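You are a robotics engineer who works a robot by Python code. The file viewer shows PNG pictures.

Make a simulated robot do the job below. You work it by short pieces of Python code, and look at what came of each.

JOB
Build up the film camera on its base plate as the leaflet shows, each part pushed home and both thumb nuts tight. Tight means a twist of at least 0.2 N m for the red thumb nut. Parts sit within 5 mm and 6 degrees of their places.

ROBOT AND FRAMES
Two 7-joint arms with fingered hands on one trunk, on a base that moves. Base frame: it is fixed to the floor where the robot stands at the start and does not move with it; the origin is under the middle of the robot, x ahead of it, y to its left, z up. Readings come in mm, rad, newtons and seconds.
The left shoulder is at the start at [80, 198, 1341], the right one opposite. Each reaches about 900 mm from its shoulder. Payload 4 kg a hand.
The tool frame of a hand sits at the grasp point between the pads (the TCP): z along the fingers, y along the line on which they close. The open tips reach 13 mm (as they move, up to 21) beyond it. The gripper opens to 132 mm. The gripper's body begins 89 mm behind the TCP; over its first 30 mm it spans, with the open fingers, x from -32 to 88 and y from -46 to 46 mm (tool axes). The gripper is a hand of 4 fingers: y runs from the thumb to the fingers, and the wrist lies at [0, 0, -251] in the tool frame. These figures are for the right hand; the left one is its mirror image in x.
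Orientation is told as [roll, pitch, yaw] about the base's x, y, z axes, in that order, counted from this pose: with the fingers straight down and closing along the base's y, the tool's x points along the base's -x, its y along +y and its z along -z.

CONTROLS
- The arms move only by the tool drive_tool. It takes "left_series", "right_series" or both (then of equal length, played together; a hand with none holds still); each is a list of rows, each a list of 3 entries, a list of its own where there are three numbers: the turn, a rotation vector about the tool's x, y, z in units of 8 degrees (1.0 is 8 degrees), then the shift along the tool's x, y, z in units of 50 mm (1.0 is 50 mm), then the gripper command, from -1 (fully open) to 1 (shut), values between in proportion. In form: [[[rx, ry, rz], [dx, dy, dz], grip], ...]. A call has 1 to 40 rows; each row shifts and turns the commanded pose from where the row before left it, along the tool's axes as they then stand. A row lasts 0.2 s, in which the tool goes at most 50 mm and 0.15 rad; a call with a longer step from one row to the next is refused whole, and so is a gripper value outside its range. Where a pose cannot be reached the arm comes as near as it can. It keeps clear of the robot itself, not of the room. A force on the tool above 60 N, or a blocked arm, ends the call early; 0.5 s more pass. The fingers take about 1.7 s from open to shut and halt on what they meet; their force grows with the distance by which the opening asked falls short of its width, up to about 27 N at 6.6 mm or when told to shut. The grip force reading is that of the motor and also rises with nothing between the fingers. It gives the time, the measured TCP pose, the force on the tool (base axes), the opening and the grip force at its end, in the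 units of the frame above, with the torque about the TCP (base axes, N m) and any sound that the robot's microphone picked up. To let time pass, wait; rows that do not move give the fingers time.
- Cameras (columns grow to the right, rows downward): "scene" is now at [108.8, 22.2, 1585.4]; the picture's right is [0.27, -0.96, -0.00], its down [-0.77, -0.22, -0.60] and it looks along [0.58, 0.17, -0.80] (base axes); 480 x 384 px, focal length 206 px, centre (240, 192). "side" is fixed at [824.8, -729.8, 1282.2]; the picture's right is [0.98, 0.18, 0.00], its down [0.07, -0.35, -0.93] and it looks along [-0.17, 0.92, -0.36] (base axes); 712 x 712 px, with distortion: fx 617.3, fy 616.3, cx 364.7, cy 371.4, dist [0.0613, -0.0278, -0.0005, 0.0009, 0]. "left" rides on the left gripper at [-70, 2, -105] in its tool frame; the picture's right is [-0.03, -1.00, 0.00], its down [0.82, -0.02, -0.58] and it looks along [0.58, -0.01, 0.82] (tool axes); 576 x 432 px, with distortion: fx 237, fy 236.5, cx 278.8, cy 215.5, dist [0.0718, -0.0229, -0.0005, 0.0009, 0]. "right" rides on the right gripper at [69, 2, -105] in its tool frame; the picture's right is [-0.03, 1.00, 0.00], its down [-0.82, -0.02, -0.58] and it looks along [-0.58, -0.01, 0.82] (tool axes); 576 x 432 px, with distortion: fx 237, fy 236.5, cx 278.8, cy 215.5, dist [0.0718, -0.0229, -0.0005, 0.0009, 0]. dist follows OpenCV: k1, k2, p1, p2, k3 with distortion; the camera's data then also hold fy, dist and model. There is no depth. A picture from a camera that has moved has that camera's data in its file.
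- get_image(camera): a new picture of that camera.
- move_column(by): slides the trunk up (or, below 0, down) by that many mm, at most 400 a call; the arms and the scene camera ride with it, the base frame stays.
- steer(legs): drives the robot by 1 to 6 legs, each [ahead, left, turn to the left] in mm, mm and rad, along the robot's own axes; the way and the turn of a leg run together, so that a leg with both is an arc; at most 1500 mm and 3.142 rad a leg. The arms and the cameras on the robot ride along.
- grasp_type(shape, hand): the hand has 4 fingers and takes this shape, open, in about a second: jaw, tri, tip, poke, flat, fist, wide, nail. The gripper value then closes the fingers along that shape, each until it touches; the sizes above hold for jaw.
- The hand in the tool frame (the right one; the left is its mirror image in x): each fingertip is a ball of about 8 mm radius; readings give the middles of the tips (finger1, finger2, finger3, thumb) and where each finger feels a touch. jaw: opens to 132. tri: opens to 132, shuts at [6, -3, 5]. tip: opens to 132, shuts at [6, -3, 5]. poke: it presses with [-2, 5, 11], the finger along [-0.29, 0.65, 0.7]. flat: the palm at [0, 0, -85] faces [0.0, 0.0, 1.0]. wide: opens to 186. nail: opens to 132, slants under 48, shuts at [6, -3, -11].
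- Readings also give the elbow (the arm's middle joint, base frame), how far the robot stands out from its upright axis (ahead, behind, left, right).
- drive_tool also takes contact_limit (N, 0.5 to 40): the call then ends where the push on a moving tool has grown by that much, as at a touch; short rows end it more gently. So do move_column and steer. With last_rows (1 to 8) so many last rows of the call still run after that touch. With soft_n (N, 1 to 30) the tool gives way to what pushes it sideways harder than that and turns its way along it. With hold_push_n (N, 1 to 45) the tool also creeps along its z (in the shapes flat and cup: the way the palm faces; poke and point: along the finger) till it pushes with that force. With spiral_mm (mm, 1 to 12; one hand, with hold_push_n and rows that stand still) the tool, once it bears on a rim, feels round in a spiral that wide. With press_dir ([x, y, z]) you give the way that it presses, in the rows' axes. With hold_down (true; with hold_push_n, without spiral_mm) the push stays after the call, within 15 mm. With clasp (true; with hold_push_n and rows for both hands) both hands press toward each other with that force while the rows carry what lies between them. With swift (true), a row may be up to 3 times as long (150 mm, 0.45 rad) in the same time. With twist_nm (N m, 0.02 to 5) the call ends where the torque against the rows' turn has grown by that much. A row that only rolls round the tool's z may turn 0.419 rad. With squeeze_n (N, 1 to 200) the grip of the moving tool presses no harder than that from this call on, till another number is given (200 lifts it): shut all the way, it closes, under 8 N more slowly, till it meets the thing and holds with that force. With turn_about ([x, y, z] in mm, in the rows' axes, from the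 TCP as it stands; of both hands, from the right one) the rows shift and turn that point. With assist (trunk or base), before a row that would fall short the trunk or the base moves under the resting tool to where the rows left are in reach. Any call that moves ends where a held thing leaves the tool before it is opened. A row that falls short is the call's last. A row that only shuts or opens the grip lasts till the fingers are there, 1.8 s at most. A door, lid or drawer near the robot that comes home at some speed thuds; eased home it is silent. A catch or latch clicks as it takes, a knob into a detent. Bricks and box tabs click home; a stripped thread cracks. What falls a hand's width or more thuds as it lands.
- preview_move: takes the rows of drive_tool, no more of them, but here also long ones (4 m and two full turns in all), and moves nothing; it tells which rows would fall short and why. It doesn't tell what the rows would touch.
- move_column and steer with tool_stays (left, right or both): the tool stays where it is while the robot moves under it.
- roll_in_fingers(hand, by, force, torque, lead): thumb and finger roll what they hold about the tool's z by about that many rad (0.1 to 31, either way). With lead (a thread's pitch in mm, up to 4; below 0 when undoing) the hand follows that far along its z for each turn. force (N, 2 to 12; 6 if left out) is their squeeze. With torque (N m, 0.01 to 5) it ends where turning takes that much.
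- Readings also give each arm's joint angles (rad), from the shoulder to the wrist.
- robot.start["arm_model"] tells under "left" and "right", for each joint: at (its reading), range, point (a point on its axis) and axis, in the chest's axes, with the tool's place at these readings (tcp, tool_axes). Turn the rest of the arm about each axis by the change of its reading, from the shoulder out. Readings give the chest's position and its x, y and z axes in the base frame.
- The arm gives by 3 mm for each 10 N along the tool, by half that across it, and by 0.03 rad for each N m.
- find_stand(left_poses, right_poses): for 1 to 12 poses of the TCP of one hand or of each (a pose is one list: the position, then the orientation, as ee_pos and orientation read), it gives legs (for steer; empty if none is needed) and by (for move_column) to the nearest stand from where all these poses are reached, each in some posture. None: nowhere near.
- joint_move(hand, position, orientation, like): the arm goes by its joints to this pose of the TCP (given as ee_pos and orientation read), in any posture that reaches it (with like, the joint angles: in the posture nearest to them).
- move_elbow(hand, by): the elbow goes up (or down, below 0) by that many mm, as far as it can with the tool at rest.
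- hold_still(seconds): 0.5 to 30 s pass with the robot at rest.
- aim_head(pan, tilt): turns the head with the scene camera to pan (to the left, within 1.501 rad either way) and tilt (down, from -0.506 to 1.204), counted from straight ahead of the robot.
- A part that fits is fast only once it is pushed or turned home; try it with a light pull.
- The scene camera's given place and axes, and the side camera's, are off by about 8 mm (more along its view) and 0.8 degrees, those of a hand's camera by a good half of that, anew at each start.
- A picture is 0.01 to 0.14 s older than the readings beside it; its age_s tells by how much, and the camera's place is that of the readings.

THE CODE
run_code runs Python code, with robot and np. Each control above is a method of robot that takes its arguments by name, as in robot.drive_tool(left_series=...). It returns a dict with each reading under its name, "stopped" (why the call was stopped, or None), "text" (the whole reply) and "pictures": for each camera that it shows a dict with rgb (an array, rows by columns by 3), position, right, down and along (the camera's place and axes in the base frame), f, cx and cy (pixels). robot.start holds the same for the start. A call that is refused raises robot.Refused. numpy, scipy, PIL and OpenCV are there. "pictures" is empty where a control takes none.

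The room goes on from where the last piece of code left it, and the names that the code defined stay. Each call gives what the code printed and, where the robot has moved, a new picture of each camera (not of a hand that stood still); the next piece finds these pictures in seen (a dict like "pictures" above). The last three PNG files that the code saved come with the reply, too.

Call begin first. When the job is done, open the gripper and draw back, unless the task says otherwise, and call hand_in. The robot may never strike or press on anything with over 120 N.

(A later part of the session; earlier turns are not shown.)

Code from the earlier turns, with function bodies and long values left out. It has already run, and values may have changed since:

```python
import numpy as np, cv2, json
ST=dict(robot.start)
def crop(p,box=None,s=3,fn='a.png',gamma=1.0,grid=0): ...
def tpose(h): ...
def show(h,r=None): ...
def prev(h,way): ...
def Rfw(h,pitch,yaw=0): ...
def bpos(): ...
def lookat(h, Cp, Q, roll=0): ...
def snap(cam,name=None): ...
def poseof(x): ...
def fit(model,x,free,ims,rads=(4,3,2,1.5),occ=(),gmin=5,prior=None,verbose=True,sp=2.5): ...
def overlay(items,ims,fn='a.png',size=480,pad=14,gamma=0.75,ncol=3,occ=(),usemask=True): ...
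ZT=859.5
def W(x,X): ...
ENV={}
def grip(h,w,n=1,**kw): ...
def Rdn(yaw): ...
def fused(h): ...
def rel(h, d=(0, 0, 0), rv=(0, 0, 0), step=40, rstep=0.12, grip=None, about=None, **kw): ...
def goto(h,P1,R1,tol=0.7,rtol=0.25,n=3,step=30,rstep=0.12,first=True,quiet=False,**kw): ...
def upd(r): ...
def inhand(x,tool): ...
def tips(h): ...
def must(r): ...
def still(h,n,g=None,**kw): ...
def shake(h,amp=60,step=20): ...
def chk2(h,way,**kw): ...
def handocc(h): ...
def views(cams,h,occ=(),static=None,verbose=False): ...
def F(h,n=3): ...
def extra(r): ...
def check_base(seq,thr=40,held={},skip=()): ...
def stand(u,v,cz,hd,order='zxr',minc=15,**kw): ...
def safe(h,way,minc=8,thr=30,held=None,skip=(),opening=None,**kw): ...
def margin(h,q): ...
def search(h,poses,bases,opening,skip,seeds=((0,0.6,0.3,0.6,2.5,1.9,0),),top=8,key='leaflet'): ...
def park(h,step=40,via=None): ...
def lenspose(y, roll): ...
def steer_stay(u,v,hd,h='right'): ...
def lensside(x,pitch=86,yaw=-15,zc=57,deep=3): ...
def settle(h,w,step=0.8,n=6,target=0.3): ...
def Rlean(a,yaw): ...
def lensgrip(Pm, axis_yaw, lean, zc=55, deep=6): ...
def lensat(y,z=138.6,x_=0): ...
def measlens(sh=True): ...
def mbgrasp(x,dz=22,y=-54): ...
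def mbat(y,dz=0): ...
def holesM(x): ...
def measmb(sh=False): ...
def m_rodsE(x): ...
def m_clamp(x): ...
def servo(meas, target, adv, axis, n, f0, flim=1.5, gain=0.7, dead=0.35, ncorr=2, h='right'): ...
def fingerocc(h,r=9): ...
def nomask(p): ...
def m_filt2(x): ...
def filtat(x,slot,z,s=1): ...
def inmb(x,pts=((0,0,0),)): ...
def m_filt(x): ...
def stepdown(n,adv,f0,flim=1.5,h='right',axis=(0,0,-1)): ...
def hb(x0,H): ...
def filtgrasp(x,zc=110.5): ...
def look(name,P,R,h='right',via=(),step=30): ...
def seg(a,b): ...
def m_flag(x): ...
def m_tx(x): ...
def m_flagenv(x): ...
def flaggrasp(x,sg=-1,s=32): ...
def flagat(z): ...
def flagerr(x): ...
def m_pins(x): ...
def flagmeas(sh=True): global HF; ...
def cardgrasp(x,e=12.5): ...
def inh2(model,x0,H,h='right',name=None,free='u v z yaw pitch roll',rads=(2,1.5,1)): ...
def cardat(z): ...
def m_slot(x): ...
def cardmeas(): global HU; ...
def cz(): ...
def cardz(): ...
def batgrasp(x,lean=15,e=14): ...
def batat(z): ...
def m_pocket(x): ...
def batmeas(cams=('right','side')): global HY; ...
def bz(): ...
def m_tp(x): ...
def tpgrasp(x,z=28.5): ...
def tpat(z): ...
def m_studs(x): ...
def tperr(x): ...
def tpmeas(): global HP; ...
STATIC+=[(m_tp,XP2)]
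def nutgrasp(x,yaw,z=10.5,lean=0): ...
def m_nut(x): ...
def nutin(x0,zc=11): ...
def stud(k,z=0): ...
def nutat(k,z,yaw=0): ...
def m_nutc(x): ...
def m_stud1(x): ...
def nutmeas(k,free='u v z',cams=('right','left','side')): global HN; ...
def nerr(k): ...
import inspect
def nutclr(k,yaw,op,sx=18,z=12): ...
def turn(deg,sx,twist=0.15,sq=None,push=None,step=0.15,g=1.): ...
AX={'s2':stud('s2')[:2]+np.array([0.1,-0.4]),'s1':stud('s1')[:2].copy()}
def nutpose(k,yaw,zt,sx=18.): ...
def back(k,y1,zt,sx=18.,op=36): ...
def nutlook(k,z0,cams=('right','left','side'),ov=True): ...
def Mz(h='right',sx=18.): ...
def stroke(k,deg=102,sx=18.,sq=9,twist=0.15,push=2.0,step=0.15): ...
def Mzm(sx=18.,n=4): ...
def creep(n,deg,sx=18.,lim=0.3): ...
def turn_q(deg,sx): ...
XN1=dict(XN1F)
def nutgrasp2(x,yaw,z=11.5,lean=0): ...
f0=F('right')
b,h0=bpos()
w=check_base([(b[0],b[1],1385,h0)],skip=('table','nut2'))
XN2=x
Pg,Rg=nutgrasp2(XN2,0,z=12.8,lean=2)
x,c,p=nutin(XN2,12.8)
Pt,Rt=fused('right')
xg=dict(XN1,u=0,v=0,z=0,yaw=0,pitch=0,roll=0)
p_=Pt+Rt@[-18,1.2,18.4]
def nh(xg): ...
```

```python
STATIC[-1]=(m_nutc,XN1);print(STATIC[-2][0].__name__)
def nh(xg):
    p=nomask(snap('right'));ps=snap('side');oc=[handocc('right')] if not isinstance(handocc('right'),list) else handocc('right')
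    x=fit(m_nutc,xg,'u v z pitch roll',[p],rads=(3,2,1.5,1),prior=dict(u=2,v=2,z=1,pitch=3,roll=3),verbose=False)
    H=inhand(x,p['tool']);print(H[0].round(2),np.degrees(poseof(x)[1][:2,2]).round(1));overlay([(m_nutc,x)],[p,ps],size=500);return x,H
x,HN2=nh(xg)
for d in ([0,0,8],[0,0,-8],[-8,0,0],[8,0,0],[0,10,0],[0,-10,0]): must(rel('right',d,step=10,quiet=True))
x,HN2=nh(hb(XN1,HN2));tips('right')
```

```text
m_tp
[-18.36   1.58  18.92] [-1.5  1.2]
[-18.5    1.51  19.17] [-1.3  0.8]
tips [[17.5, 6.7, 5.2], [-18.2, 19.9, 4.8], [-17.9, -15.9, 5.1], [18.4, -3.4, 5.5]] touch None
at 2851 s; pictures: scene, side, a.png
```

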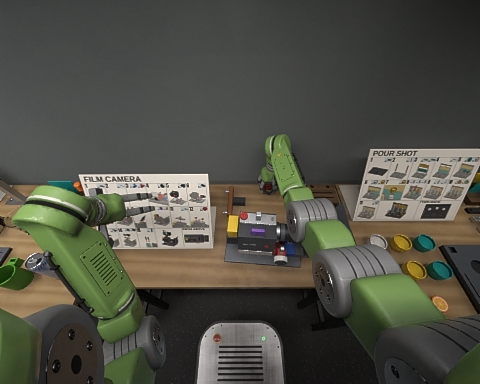

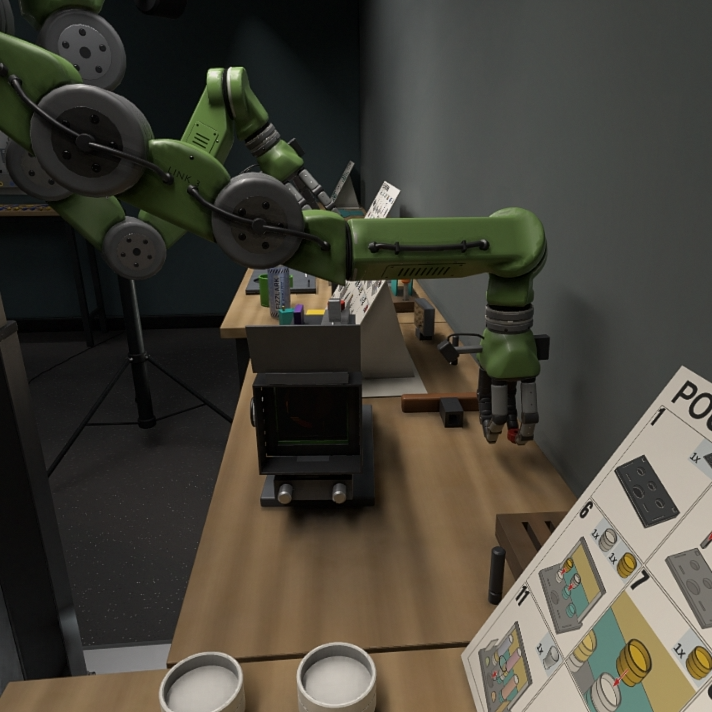

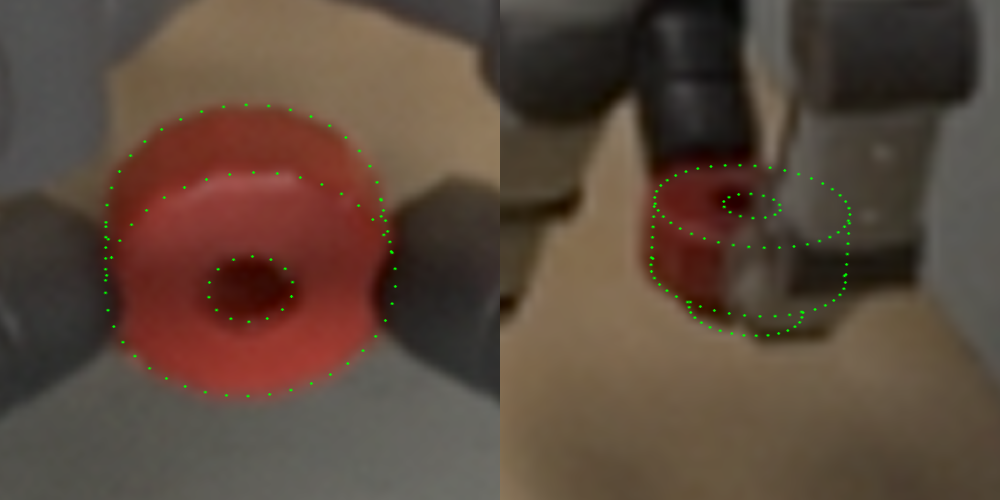

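```python
f0=F('right')
xd=dict(XN1,u=860.,v=-185.5,z=ZT+2.5,yaw=x['yaw'],pitch=0,roll=0);P,R=tpose('right')
goto('right',W(xd,[0,0,0])-R@HN2[0],R,step=5,contact_limit=4)
stepdown(3,1.2,f0,flim=0.8)
must(grip('right',37,3));XN2=dict(XN2,u=860.,v=-185.5)
x,c,p=nutin(XN2,11.3);XN2=x;Pg,Rg=nutgrasp2(XN2,0,z=11.4,lean=0.3)
goto('right',Pg+[0,0,2],Rg,step=2,contact_limit=3,tol=0.7);print(F('right')-f0)
goto('right',Pg,Rg,step=2,contact_limit=3,tol=0.6);print(F('right')-f0)
x,c,p=nutin(XN2,11.3);overlay([(m_nut,x)],[p],size=500,pad=30)
```

```text
right at [ 841.28 -187.44  880.6 ] err [-0.49  0.45 -0.13] [ 0.05  0.07 -0.09] F [-0.03  0.63  0.  ] q [-0.11  0.85  0.    0.63  2.61  1.73  1.15] chestz 1391.1
  adv 0.5 F [-0.01  0.33  0.05] 
  adv 0.5 F [-0.1   0.54 -0.16] 
  adv 3.5 F [-0.65  0.16  0.08] 
right T-pos [ 841.72 -187.29  877.8 ] ori [ 0.11 -2.12 -0.17] F [-1.02  0.81 -0.4 ] M [0.01 0.02 0.  ] open 37.3 gf 0.2 q [-0.11  0.87 -0.01  0.61  2.62  1.71  1.16] 
nut in tool [-17.53   0.66   7.4 ]
right at [ 843.69 -187.19  878.38] err [-1.13  0.18 -0.58] [ 0.2  -0.08 -0.19] F [0.3  0.33 0.3 ] q [-0.12  0.99 -0.09  0.49  2.64  1.66  1.18] chestz 1389.1
[-0.27  0.    0.43]
right at [ 842.62 -187.78  875.79] err [-0.06  0.77  0.02] [-0.21  0.17 -0.22] F [-0.1   0.03  0.1 ] q [-0.11  0.96 -0.07  0.51  2.64  1.66  1.18] chestz 1389.1
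[-0.17  0.18  0.06]
nut in tool [-17.53  -0.09   5.13]
at 2873 s; pictures: scene, right, side, a.png
```

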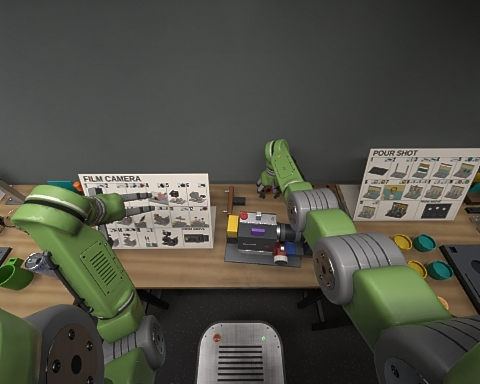

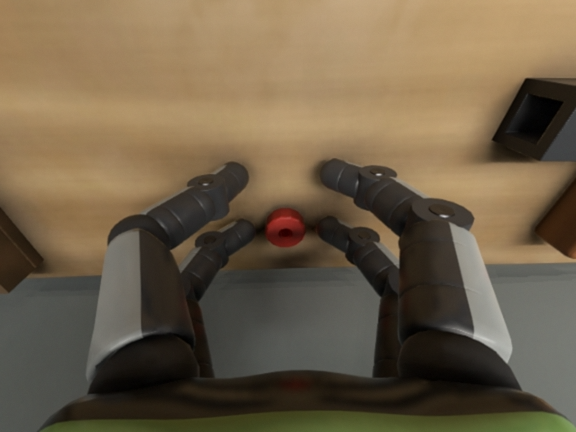

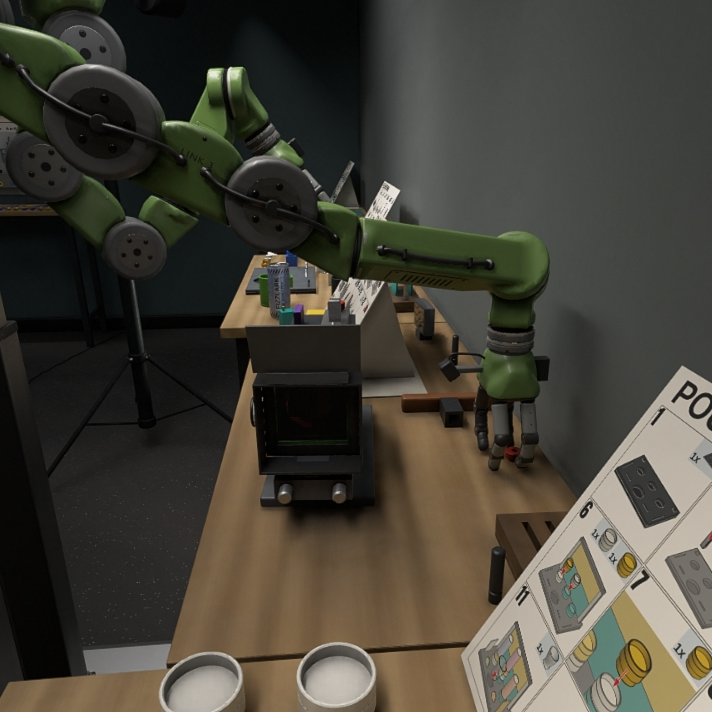

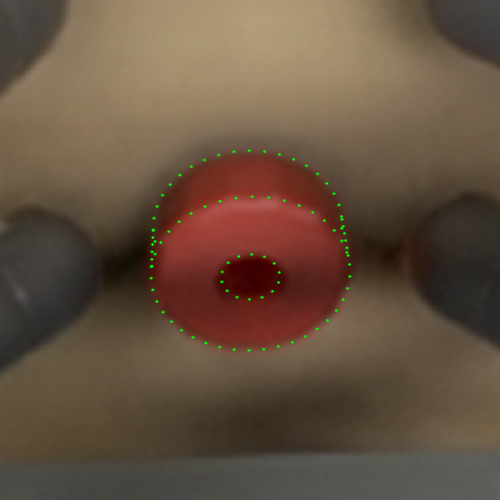

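```python
grip('right',None,3,squeeze_n=7);tips('right');print(F('right')-f0)
must(rel('right',[0,0,12],step=4,quiet=True));must(rel('right',[-15,0,20],step=8));tips('right')
Pt,Rt=fused('right');p_=Pt+Rt@[-18,0.8,16.5];xg=dict(XN1,u=p_[0],v=p_[1],z=p_[2],yaw=0,pitch=0,roll=0)
x,HN2=nh(xg)
```

```text
right T-pos [ 841.87 -187.85  876.  ] ori [ 0.23 -0.4   0.17] F [ 0.05  0.19 -0.1 ] M [-0.01  0.   -0.01] open 2.1 gf 7.2 q [-0.11  0.96 -0.07  0.51  2.64  1.66  1.18] 
tips [[17.6, 7.1, 5.6], [-17.4, 18.3, 5.7], [-18.0, -17.3, 4.8], [18.0, -4.1, 5.1]] touch [None, [-18.6, 12.4, 5.0], [-18.2, -11.4, 4.7], None]
[-0.08  0.45  0.47]
right T-pos [ 826.17 -187.11  908.9 ] ori [ 0.29 -0.29 -0.34] F [-0.63 -0.03  0.3 ] M [ 0.    0.   -0.02] open 2.5 gf 7.5 q [-0.12  0.74  0.12  0.75  2.5   1.97  1.05] 
tips [[17.6, 7.1, 5.6], [-17.4, 18.3, 5.7], [-18.0, -17.3, 4.8], [18.0, -4.1, 5.1]] touch [None, [-18.2, 11.9, 4.7], [-19.4, -11.1, 4.8], None]
[-18.55   0.45  17.  ] [-0.1 -0.8]
at 2878 s; pictures: scene, right, side, a.png
```

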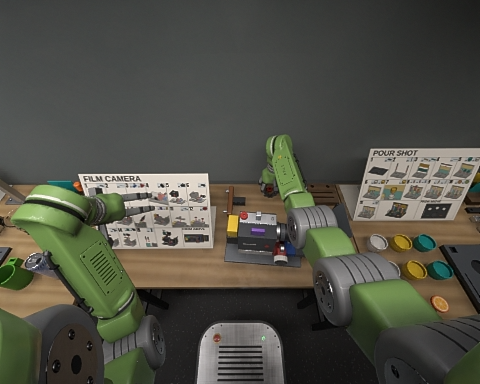

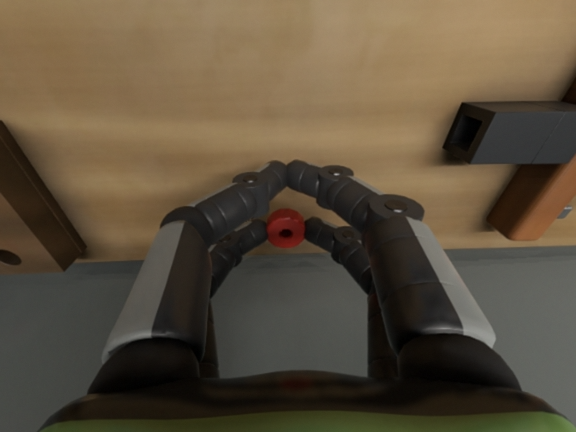

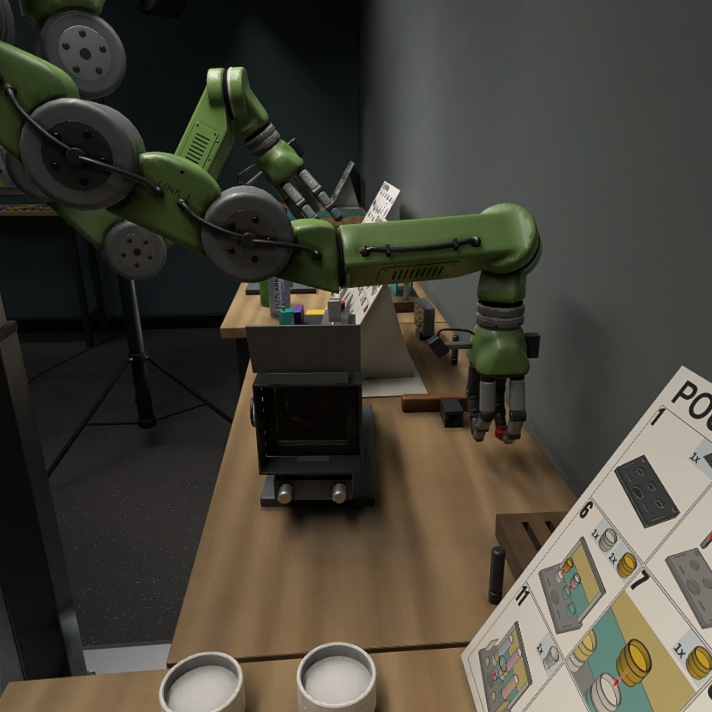

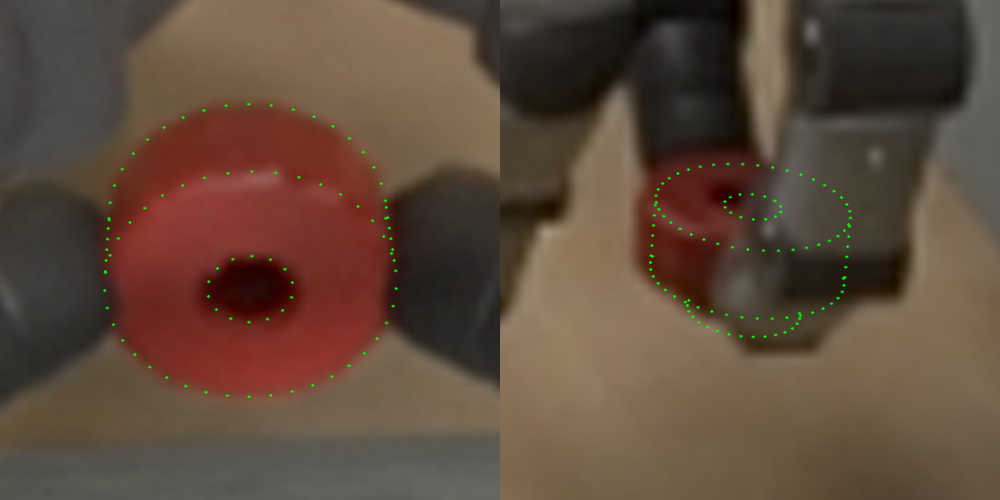

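```python
ENV.pop('nut2',None);HN=HN2
safe('right',[([800,-170,1000],Rdn(0)),([790,-120,1100],Rdn(0))],step=25)
stand(177,-54,1423,0,'z');show('right')
safe('right',[([800,-100,1130],Rdn(0))],step=25)
stand(-40,-110,1423,0,'x');show('right');tips('right')
```

```text
check right IKfail [] near {} q_end [-0.24  0.57  0.78  0.7   1.9   2.8   0.58]
right T-pos [ 789.96 -119.79 1098.2 ] ori [ 0.11 -0.06  0.23] F [-1.13 -0.3   0.4 ] M [ 0.    0.01 -0.01] open 2.5 gf 6.9 q [-0.24  0.52  0.79  0.69  2.03  2.66  0.7 ] 
base check {}
stand (array([177.36, -54.47,   0.  ]), np.float64(0.0)) 1421.4
right T-pos [ 790.35 -120.21 1111.4 ] ori [ 0.23 -0.17  0.23] F [ 0.7  -0.82  0.3 ] M [-0.01  0.   -0.04] open 2.5 gf 7.4 q [-0.24  0.52  0.79  0.69  2.03  2.66  0.69] 
check right IKfail [] near {} q_end [-0.27  0.64  0.73  0.63  2.03  2.66  0.73]
right T-pos [ 799.94  -99.76 1131.4 ] ori [-0.46  0.11  0.17] F [-0.25  0.59 -0.4 ] M [ 0.01  0.03 -0.01] open 2.5 gf 6.5 q [-0.28  0.62  0.76  0.6   2.04  2.63  0.75] 
base check {}
stand (array([ -37.26, -111.25,    0.  ]), np.float64(-0.11459155902616475)) 1425.9
right T-pos [ 579.54 -153.44 1131.  ] ori [-0.34 -0.17  0.23] F [-0.26  0.18 -0.2 ] M [0.02 0.02 0.02] open 2.5 gf 6.8 q [-0.28  0.62  0.77  0.6   2.04  2.63  0.75] 
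tips [[17.6, 7.1, 5.6], [-17.7, 16.4, 4.7], [-18.0, -17.3, 4.8], [18.0, -4.1, 5.1]] touch [None, [-18.8, 11.2, 4.6], [-19.5, -11.5, 5.3], None]
at 2885 s; pictures: scene, right, left, side
```

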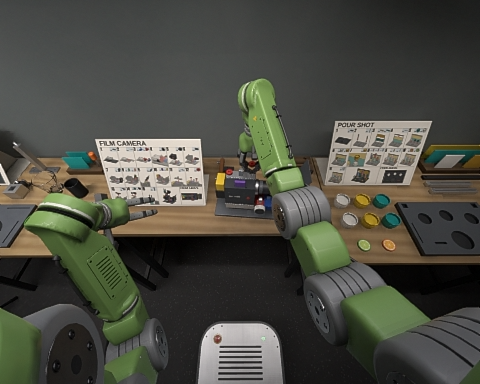

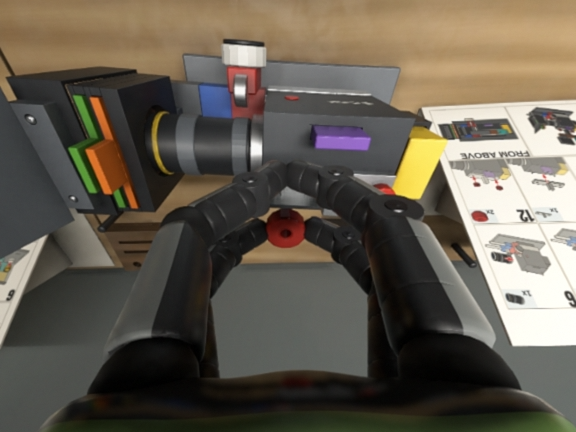

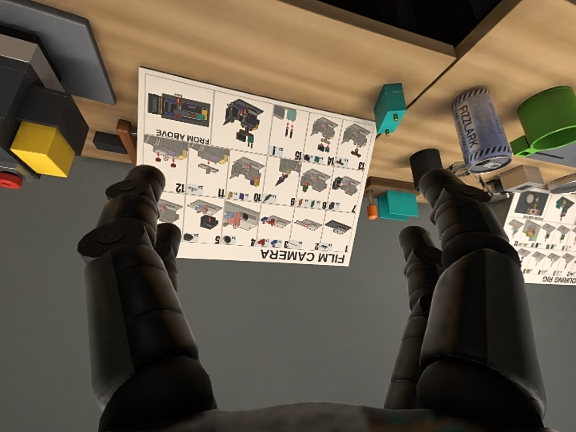

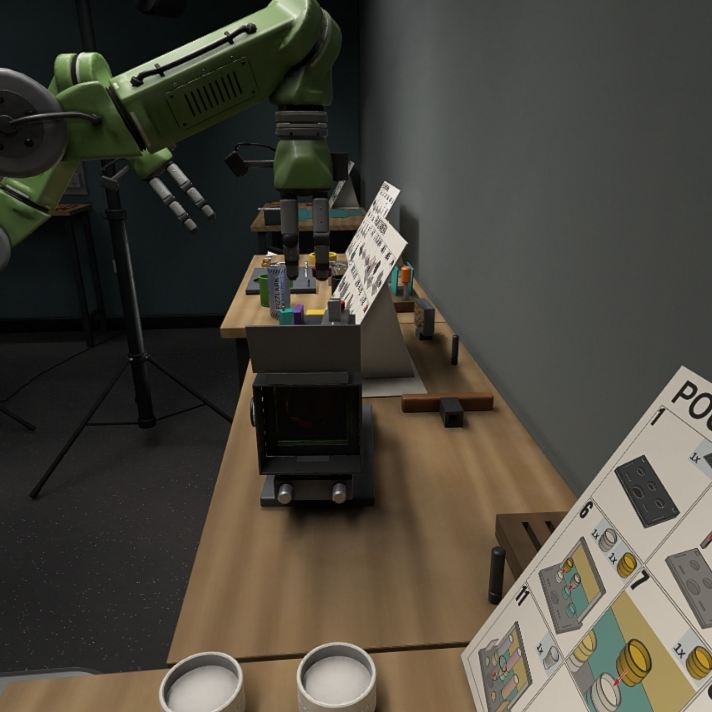

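```python
for y in range(5,175,15): print(y,nutclr('s1',y,24,-18),nutclr('s1',y,36,-18))
Rn=Rdn(100);Pn=stud('s1',20+15)-Rn@HN[0]
safe('right',[(Pn+[-5,-5,30],Rdn(50)),(Pn+[0,0,20],Rn),(Pn,Rn)],step=15)
PlM,RlM=lookat('left',[385,-120,1085],[615,-157,1055],0);print(PlM,RlM[:,2])
wayL=[([400,80,1130],Rfw('left',45,-15)),(PlM,RlM)]
prev('left',wayL);chk2('left',wayL,thr=40)[:2]
```

```text
5 {'lens': 21.9, 'card': -0.5, 'topplate': -5.2} {'lens': 21.4, 'card': -4.5, 'topplate': -7.5}
20 {'lens': 21.4, 'card': 6.3, 'topplate': -0.6} {'lens': 21.4, 'card': 2.0, 'topplate': -1.0}
35 {'lens': 21.4, 'card': 16.6, 'topplate': 7.9} {'lens': 21.4, 'card': 13.2, 'topplate': 8.2}
50 {'lens': 21.4, 'card': 13.2, 'topplate': 16.3} {'lens': 21.3, 'card': 9.3, 'topplate': 16.7}
65 {'lens': 21.3, 'card': 13.8, 'topplate': 23.3} {'lens': 21.3, 'card': 10.0, 'topplate': 23.8}
80 {'lens': 21.4, 'card': 18.8} {'lens': 21.4, 'card': 16.0}
95 {'lens': 21.4} {'lens': 21.4, 'card': 24.3}
110 {'lens': 21.4, 'topplate': 22.1} {'lens': 21.4, 'topplate': 22.6}
125 {'lens': 21.3, 'topplate': 14.9} {'lens': 21.3, 'topplate': 15.3}
140 {'lens': 22.1, 'topplate': 6.5} {'lens': 21.5, 'topplate': 6.7}
155 {'lens': 23.8, 'topplate': -2.0} {'lens': 22.1, 'topplate': -2.4}
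170 {'lens': 23.4, 'topplate': -5.6} {'lens': 21.8, 'topplate': -7.5}
check right IKfail [] near {'body': (19, 2, 'finger'), 'topplate': (28, 2, 'finger')} q_end [-0.22  0.79  0.66  0.29  2.38  2.17 -0.71]
right T-pos [ 622.04 -177.63 1091.4 ] ori [ 0.11  0.06 99.98] F [-0.49  0.45  0.2 ] M [ 0.   -0.03  0.02] open 2.5 gf 7.0 q [-0.22  0.78  0.66  0.34  2.35  2.22 -0.74] 
[ 506.98 -138.96 1066.78] [ 0.72 -0.14 -0.68]
every row is in reach
left fingertips at the last pose, as now bent (base frame): [[526.0, -70.0, 1052.0], [551.0, -67.0, 1078.0], [534.0, 80.0, 1075.0], [510.0, 77.0, 1048.0]]
check left IKfail [] near {'body': (35, 1, 'finger'), 'card': (31, 1, 'finger')} q_end [-0.59  0.01  0.18  1.97  2.35  1.65  1.44]
at 2890 s; pictures: scene, right, side
```

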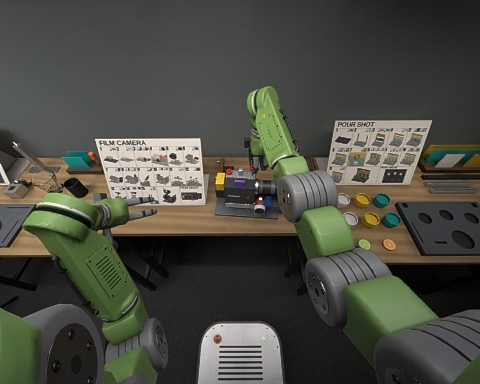

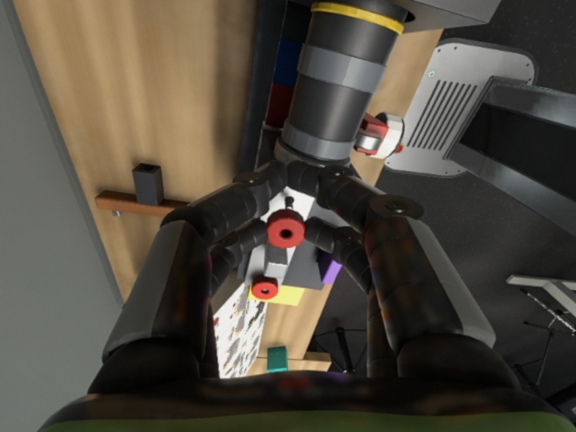

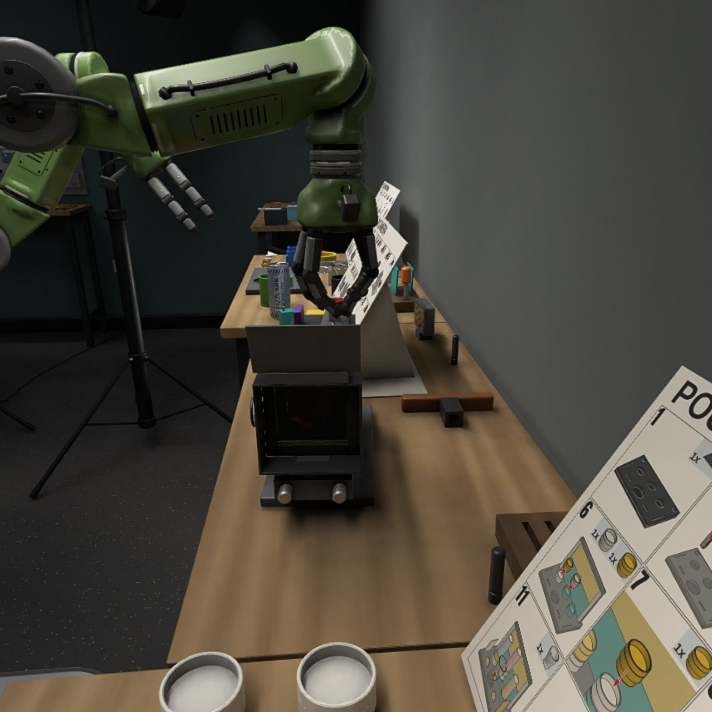

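```python
must(rel('right',[0,0,20],step=10,quiet=True))
steer_stay(-8,-111,0)
goto('right',Pn,Rn,step=10)
PlM,RlM=lookat('left',[375,-120,1085],[615,-157,1055],0)
wayL=[([420,80,1130],Rfw('left',45,-15)),(PlM,RlM)];prev('left',wayL)
safe('left',wayL,step=30);still('left',2,quiet=True)
x,e,ims=nutmeas('s1')
```

```text
base check {('right', 'body'): 40, ('right', 'topplate'): 40}
None (array([ -11.31, -107.42,    0.  ]), np.float64(0.05729577951308237)) [ 618.27 -176.24 1111.4 ]
right at [ 620.39 -176.51 1088.54] err [-1.14  0.81  1.87] [ 0.07 -0.06 -0.  ] F [ 0.51 -0.04  0.3 ] q [-0.23  0.57  0.88  0.39  2.29  2.32 -0.8 ] chestz 1422.7
every row is in reach
left fingertips at the last pose, as now bent (base frame): [[516.0, -73.0, 1052.0], [540.0, -70.0, 1079.0], [523.0, 77.0, 1076.0], [499.0, 74.0, 1049.0]]
check left IKfail [] near {} q_end [-0.66 -0.08  0.19  2.08  2.27  1.7   1.48]
left T-pos [ 496.2  -140.47 1065.3 ] ori [  1.95  47.61 171.96] F [ 0.43 -0.33  0.4 ] M [-0.01  0.02 -0.01] open 131.7 gf 0.0 q [-0.67 -0.12  0.24  2.03  2.28  1.67  1.51] 
nut-studtip [ 2.7  -1.43 14.52] stud shift [-0.59 -0.4   0.  ] tilt [0.6 0.3] HN [-18.   -0.1  15.7]
at 2900 s; pictures: scene, left, side, a.png
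```

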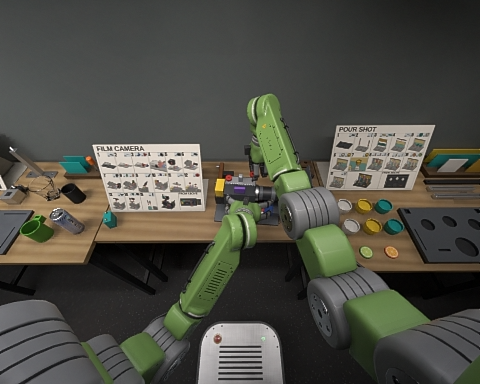

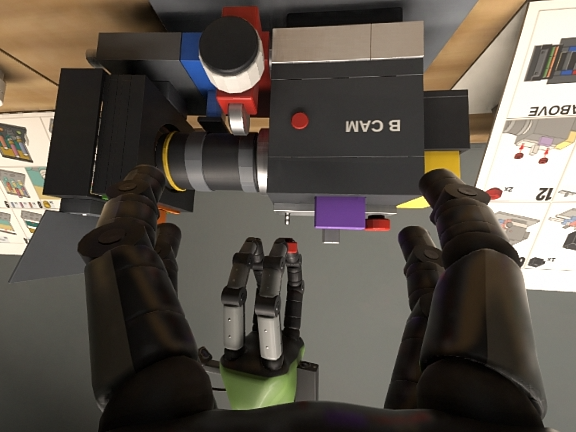

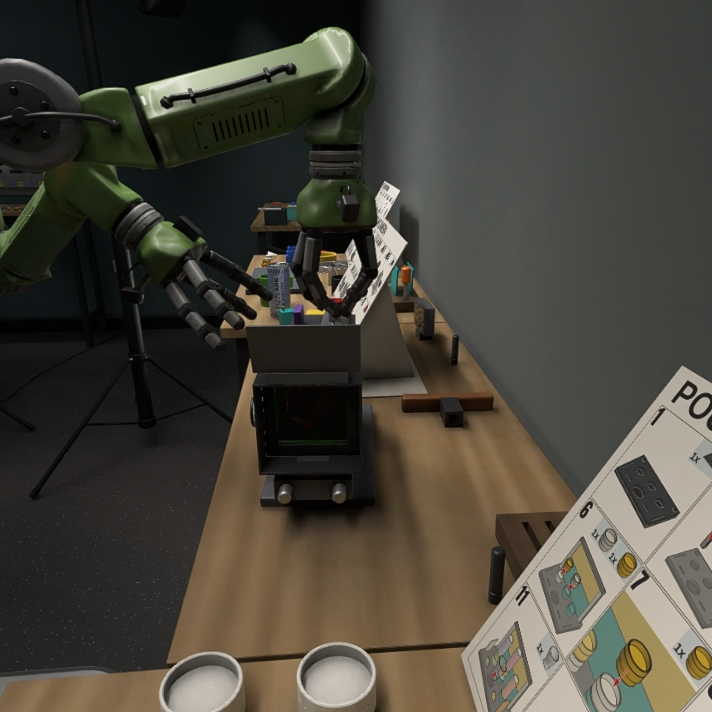

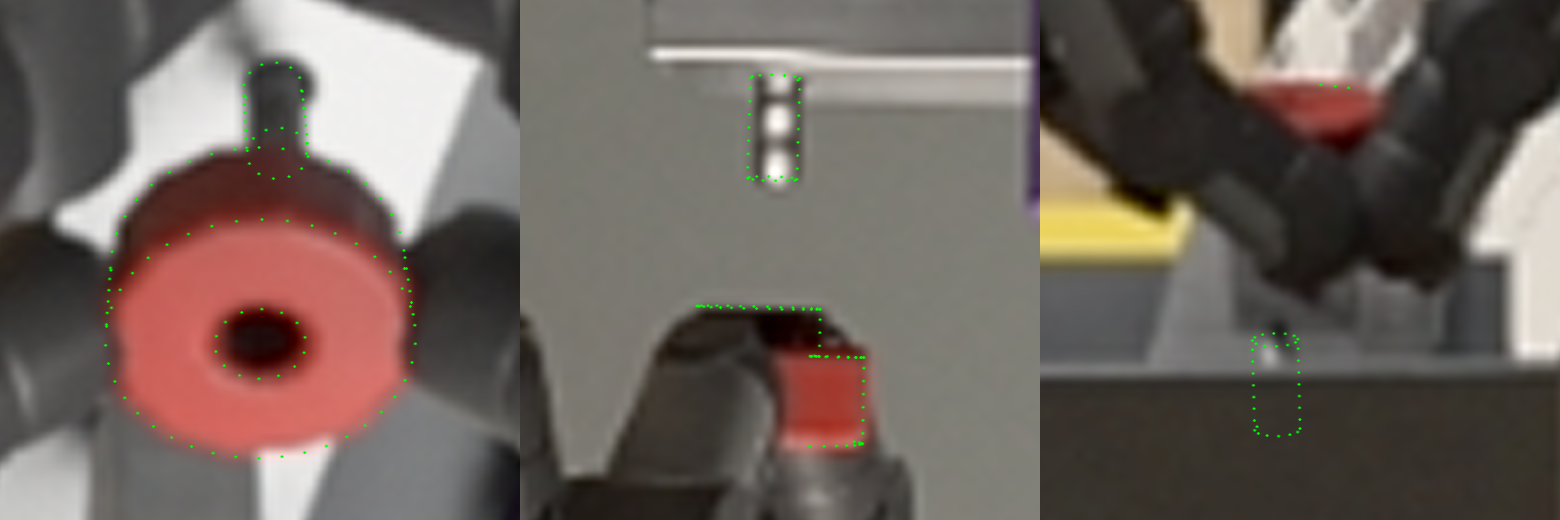

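```python
P,R=fused('right');goto('right',P-e+[0,-0.4,3.5],Rn,step=4,tol=0.6)
x,e,ims=nutmeas('s1')
```

```text
right at [ 617.92 -175.41 1077.73] err [-0.01 -0.55 -0.07] [ 0.02 -0.21  0.08] F [ 0.62 -0.38  1.1 ] q [-0.24  0.55  0.85  0.41  2.31  2.29 -0.77] chestz 1426.2
nut-studtip [-0.83 -0.58  3.27] stud shift [-0.2   0.13  0.  ] tilt [0.8 0.3] HN [-17.9   0.3  16.1]
at 2903 s; pictures: scene, right, side, a.png
```

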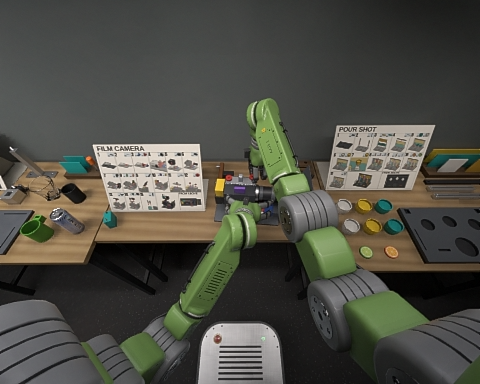

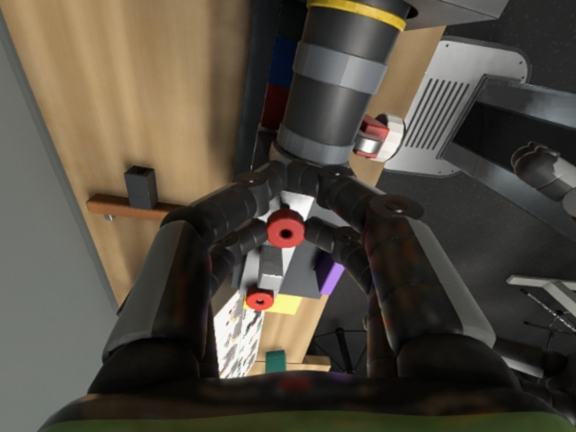

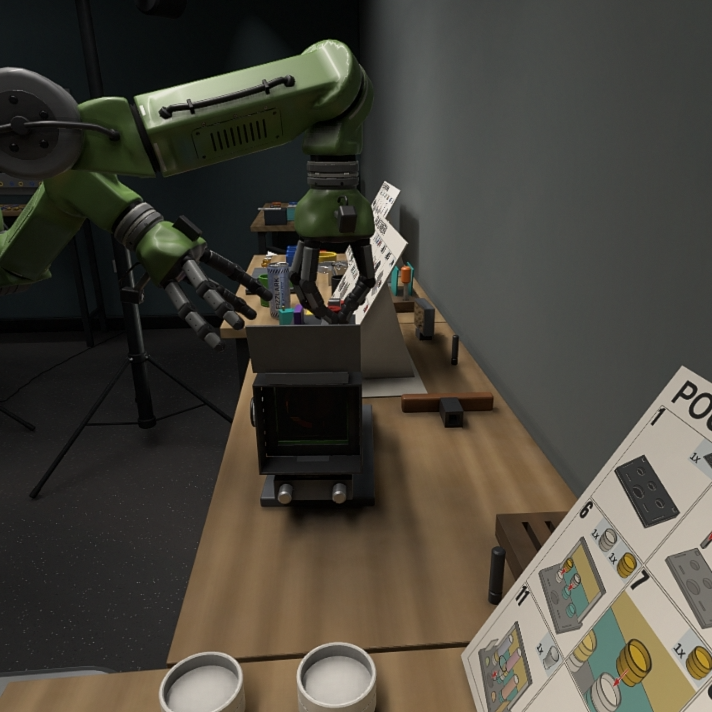

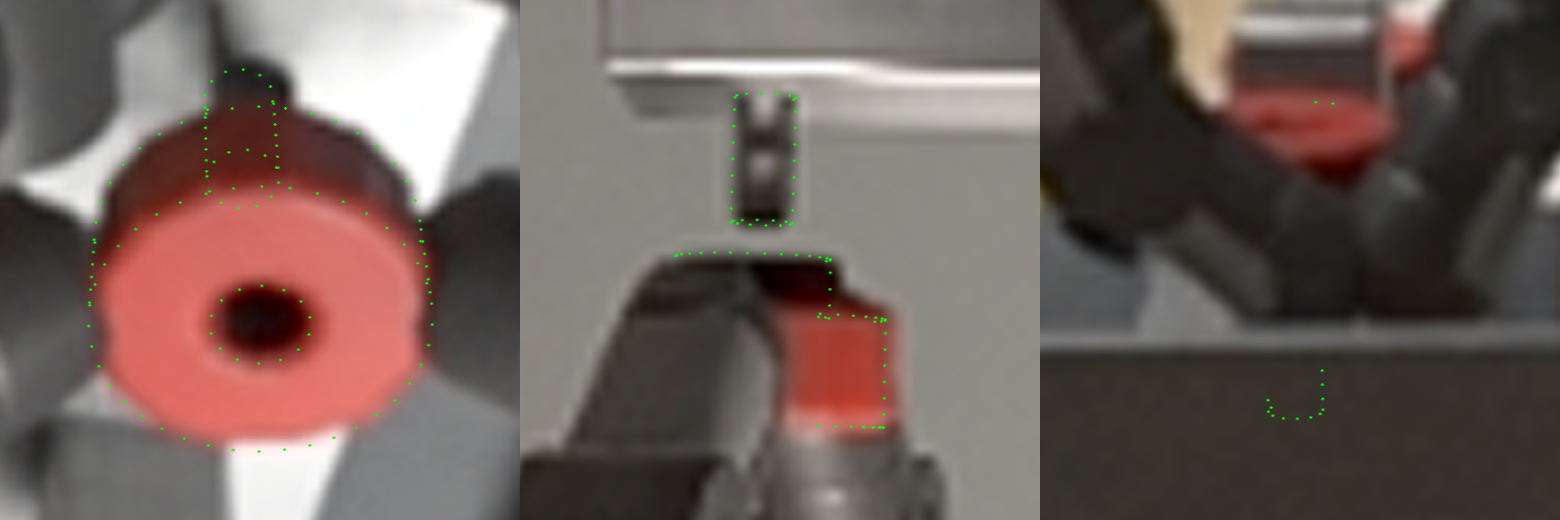

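```python
f0=F('right');print(f0)
ok=stepdown(10,1.4,f0,flim=1.5);print(nerr('s1'));tips('right')
x,e,ims=nutmeas('s1')
```

```text
[-0.15  0.03 -0.13]
  adv 2.8 F [-0.02 -0.02  0.23] 
  adv 4.1 F [-0.1  -0.05  0.19] 
  adv 4.6 F [ 0.2  -0.32 -0.03] 
  adv 5.7 F [ 0.51 -0.18  0.08] 
  adv 6.2 F [ 0.51 -0.09  0.2 ] 
  adv 8.9 F [ 0.02 -0.11  0.24] 
  adv 9.7 F [ 0.87 -0.72  0.03] 
  adv 9.8 F [ 1.58  0.46 -0.05] 
  adv 13.2 F [1.1  0.32 1.96] 
[-1.  -0.7 -8.8]
tips [[17.6, 7.1, 5.6], [-18.0, 17.3, 4.4], [-18.6, -16.5, 5.3], [18.0, -4.1, 5.1]] touch None
nut-studtip [-1.01  0.46 -8.89] stud shift [ 0.2  -0.01  0.  ] tilt [0.7 0.2] HN [-19.   -0.1  16.1]
at 2917 s; pictures: scene, right, side, a.png
```

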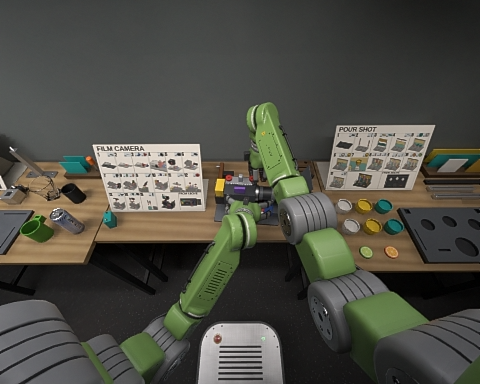

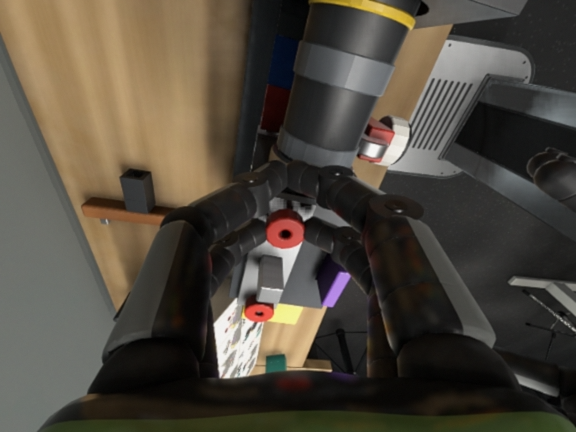

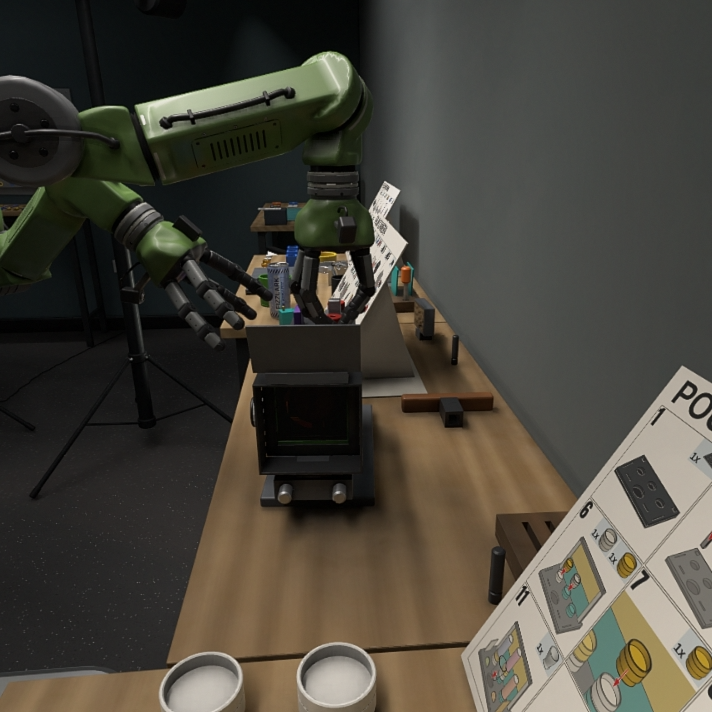

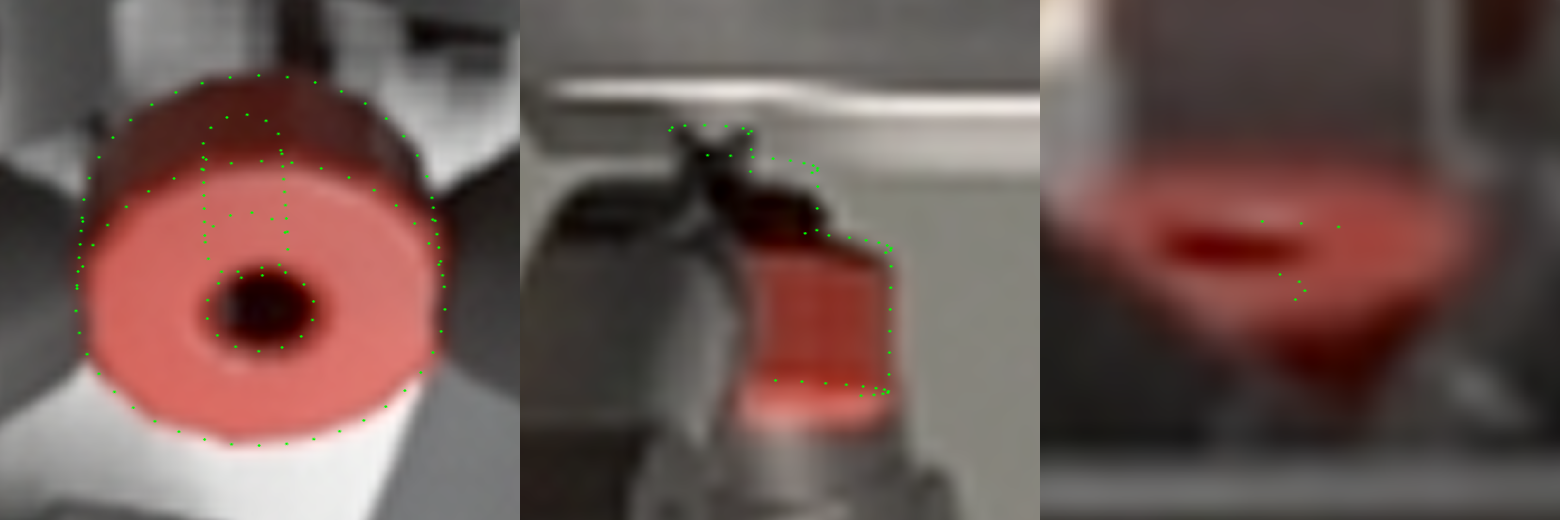

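```python
AX['s1']=stud('s1')[:2]+np.array([-0.4,0.1])
r=turn(63,[-18.5,0.0],twist=0.15,push=2.5);tips('right')
back('s1',136,1060.5,sx=-18.);x=nutlook('s1',4.0);z=x['z']-stud('s1',8)[2]
for i in range(2):
    r=stroke('s1',deg=99,sx=-18.,sq=9)
    if r['stopped']: break
    back('s1',136,1060.3,sx=-18.);x=nutlook('s1',z);z=x['z']-stud('s1',8)[2]
```

```text
right T-pos [ 599.34 -168.24 1066.2 ] ori [ 0.06 -0.29 37.01] F [ 1.73 -0.49  3.4 ] M [ 0.01 -0.04  0.  ] open 2.6 gf 7.2 q [-0.26  0.47  0.75  0.67  2.21  2.43  0.25] 
tips [[17.6, 7.1, 5.6], [-18.0, 17.3, 4.4], [-18.6, -16.5, 5.3], [18.0, -4.1, 5.1]] touch [None, [-17.6, 11.0, 4.2], [-19.2, -11.4, 5.6], None]
nut [ 615.2 -157.6 1050.6] over plate 4.2 in tool [-18.2   0.   14.5]
right T-pos [ 600.51 -168.16 1063.6 ] ori [ 0.06 -0.17 36.96] F [-1.43 -2.82  3.2 ] M [-0.01 -0.05  0.  ] open 7.4 gf 9.1 q [-0.26  0.49  0.7   0.72  2.2   2.44  0.24] 
  turned 99 Mz 0.025 tips [[-17.8, 17.2, 4.0], [-18.5, -16.9, 4.2]]
nut [ 615.4 -157.7 1050.3] over plate 3.9 in tool [-17.5  -0.6  14.8]
right T-pos [ 600.85 -168.05 1063.4 ] ori [-0.17 -0.11 36.78] F [ 1.14 -1.47  2.9 ] M [-0.01 -0.03 -0.01] open 3.9 gf 8.7 q [-0.26  0.5   0.67  0.75  2.18  2.46  0.23] 
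  turned 99 Mz 0.023 tips [[-17.7, 16.7, 4.1], [-17.7, -16.9, 5.4]]
nut [ 615.4 -157.7 1050.3] over plate 3.9 in tool [-17.8  -0.5  16. ]
at 2954 s; pictures: scene, right, side, a.png
```

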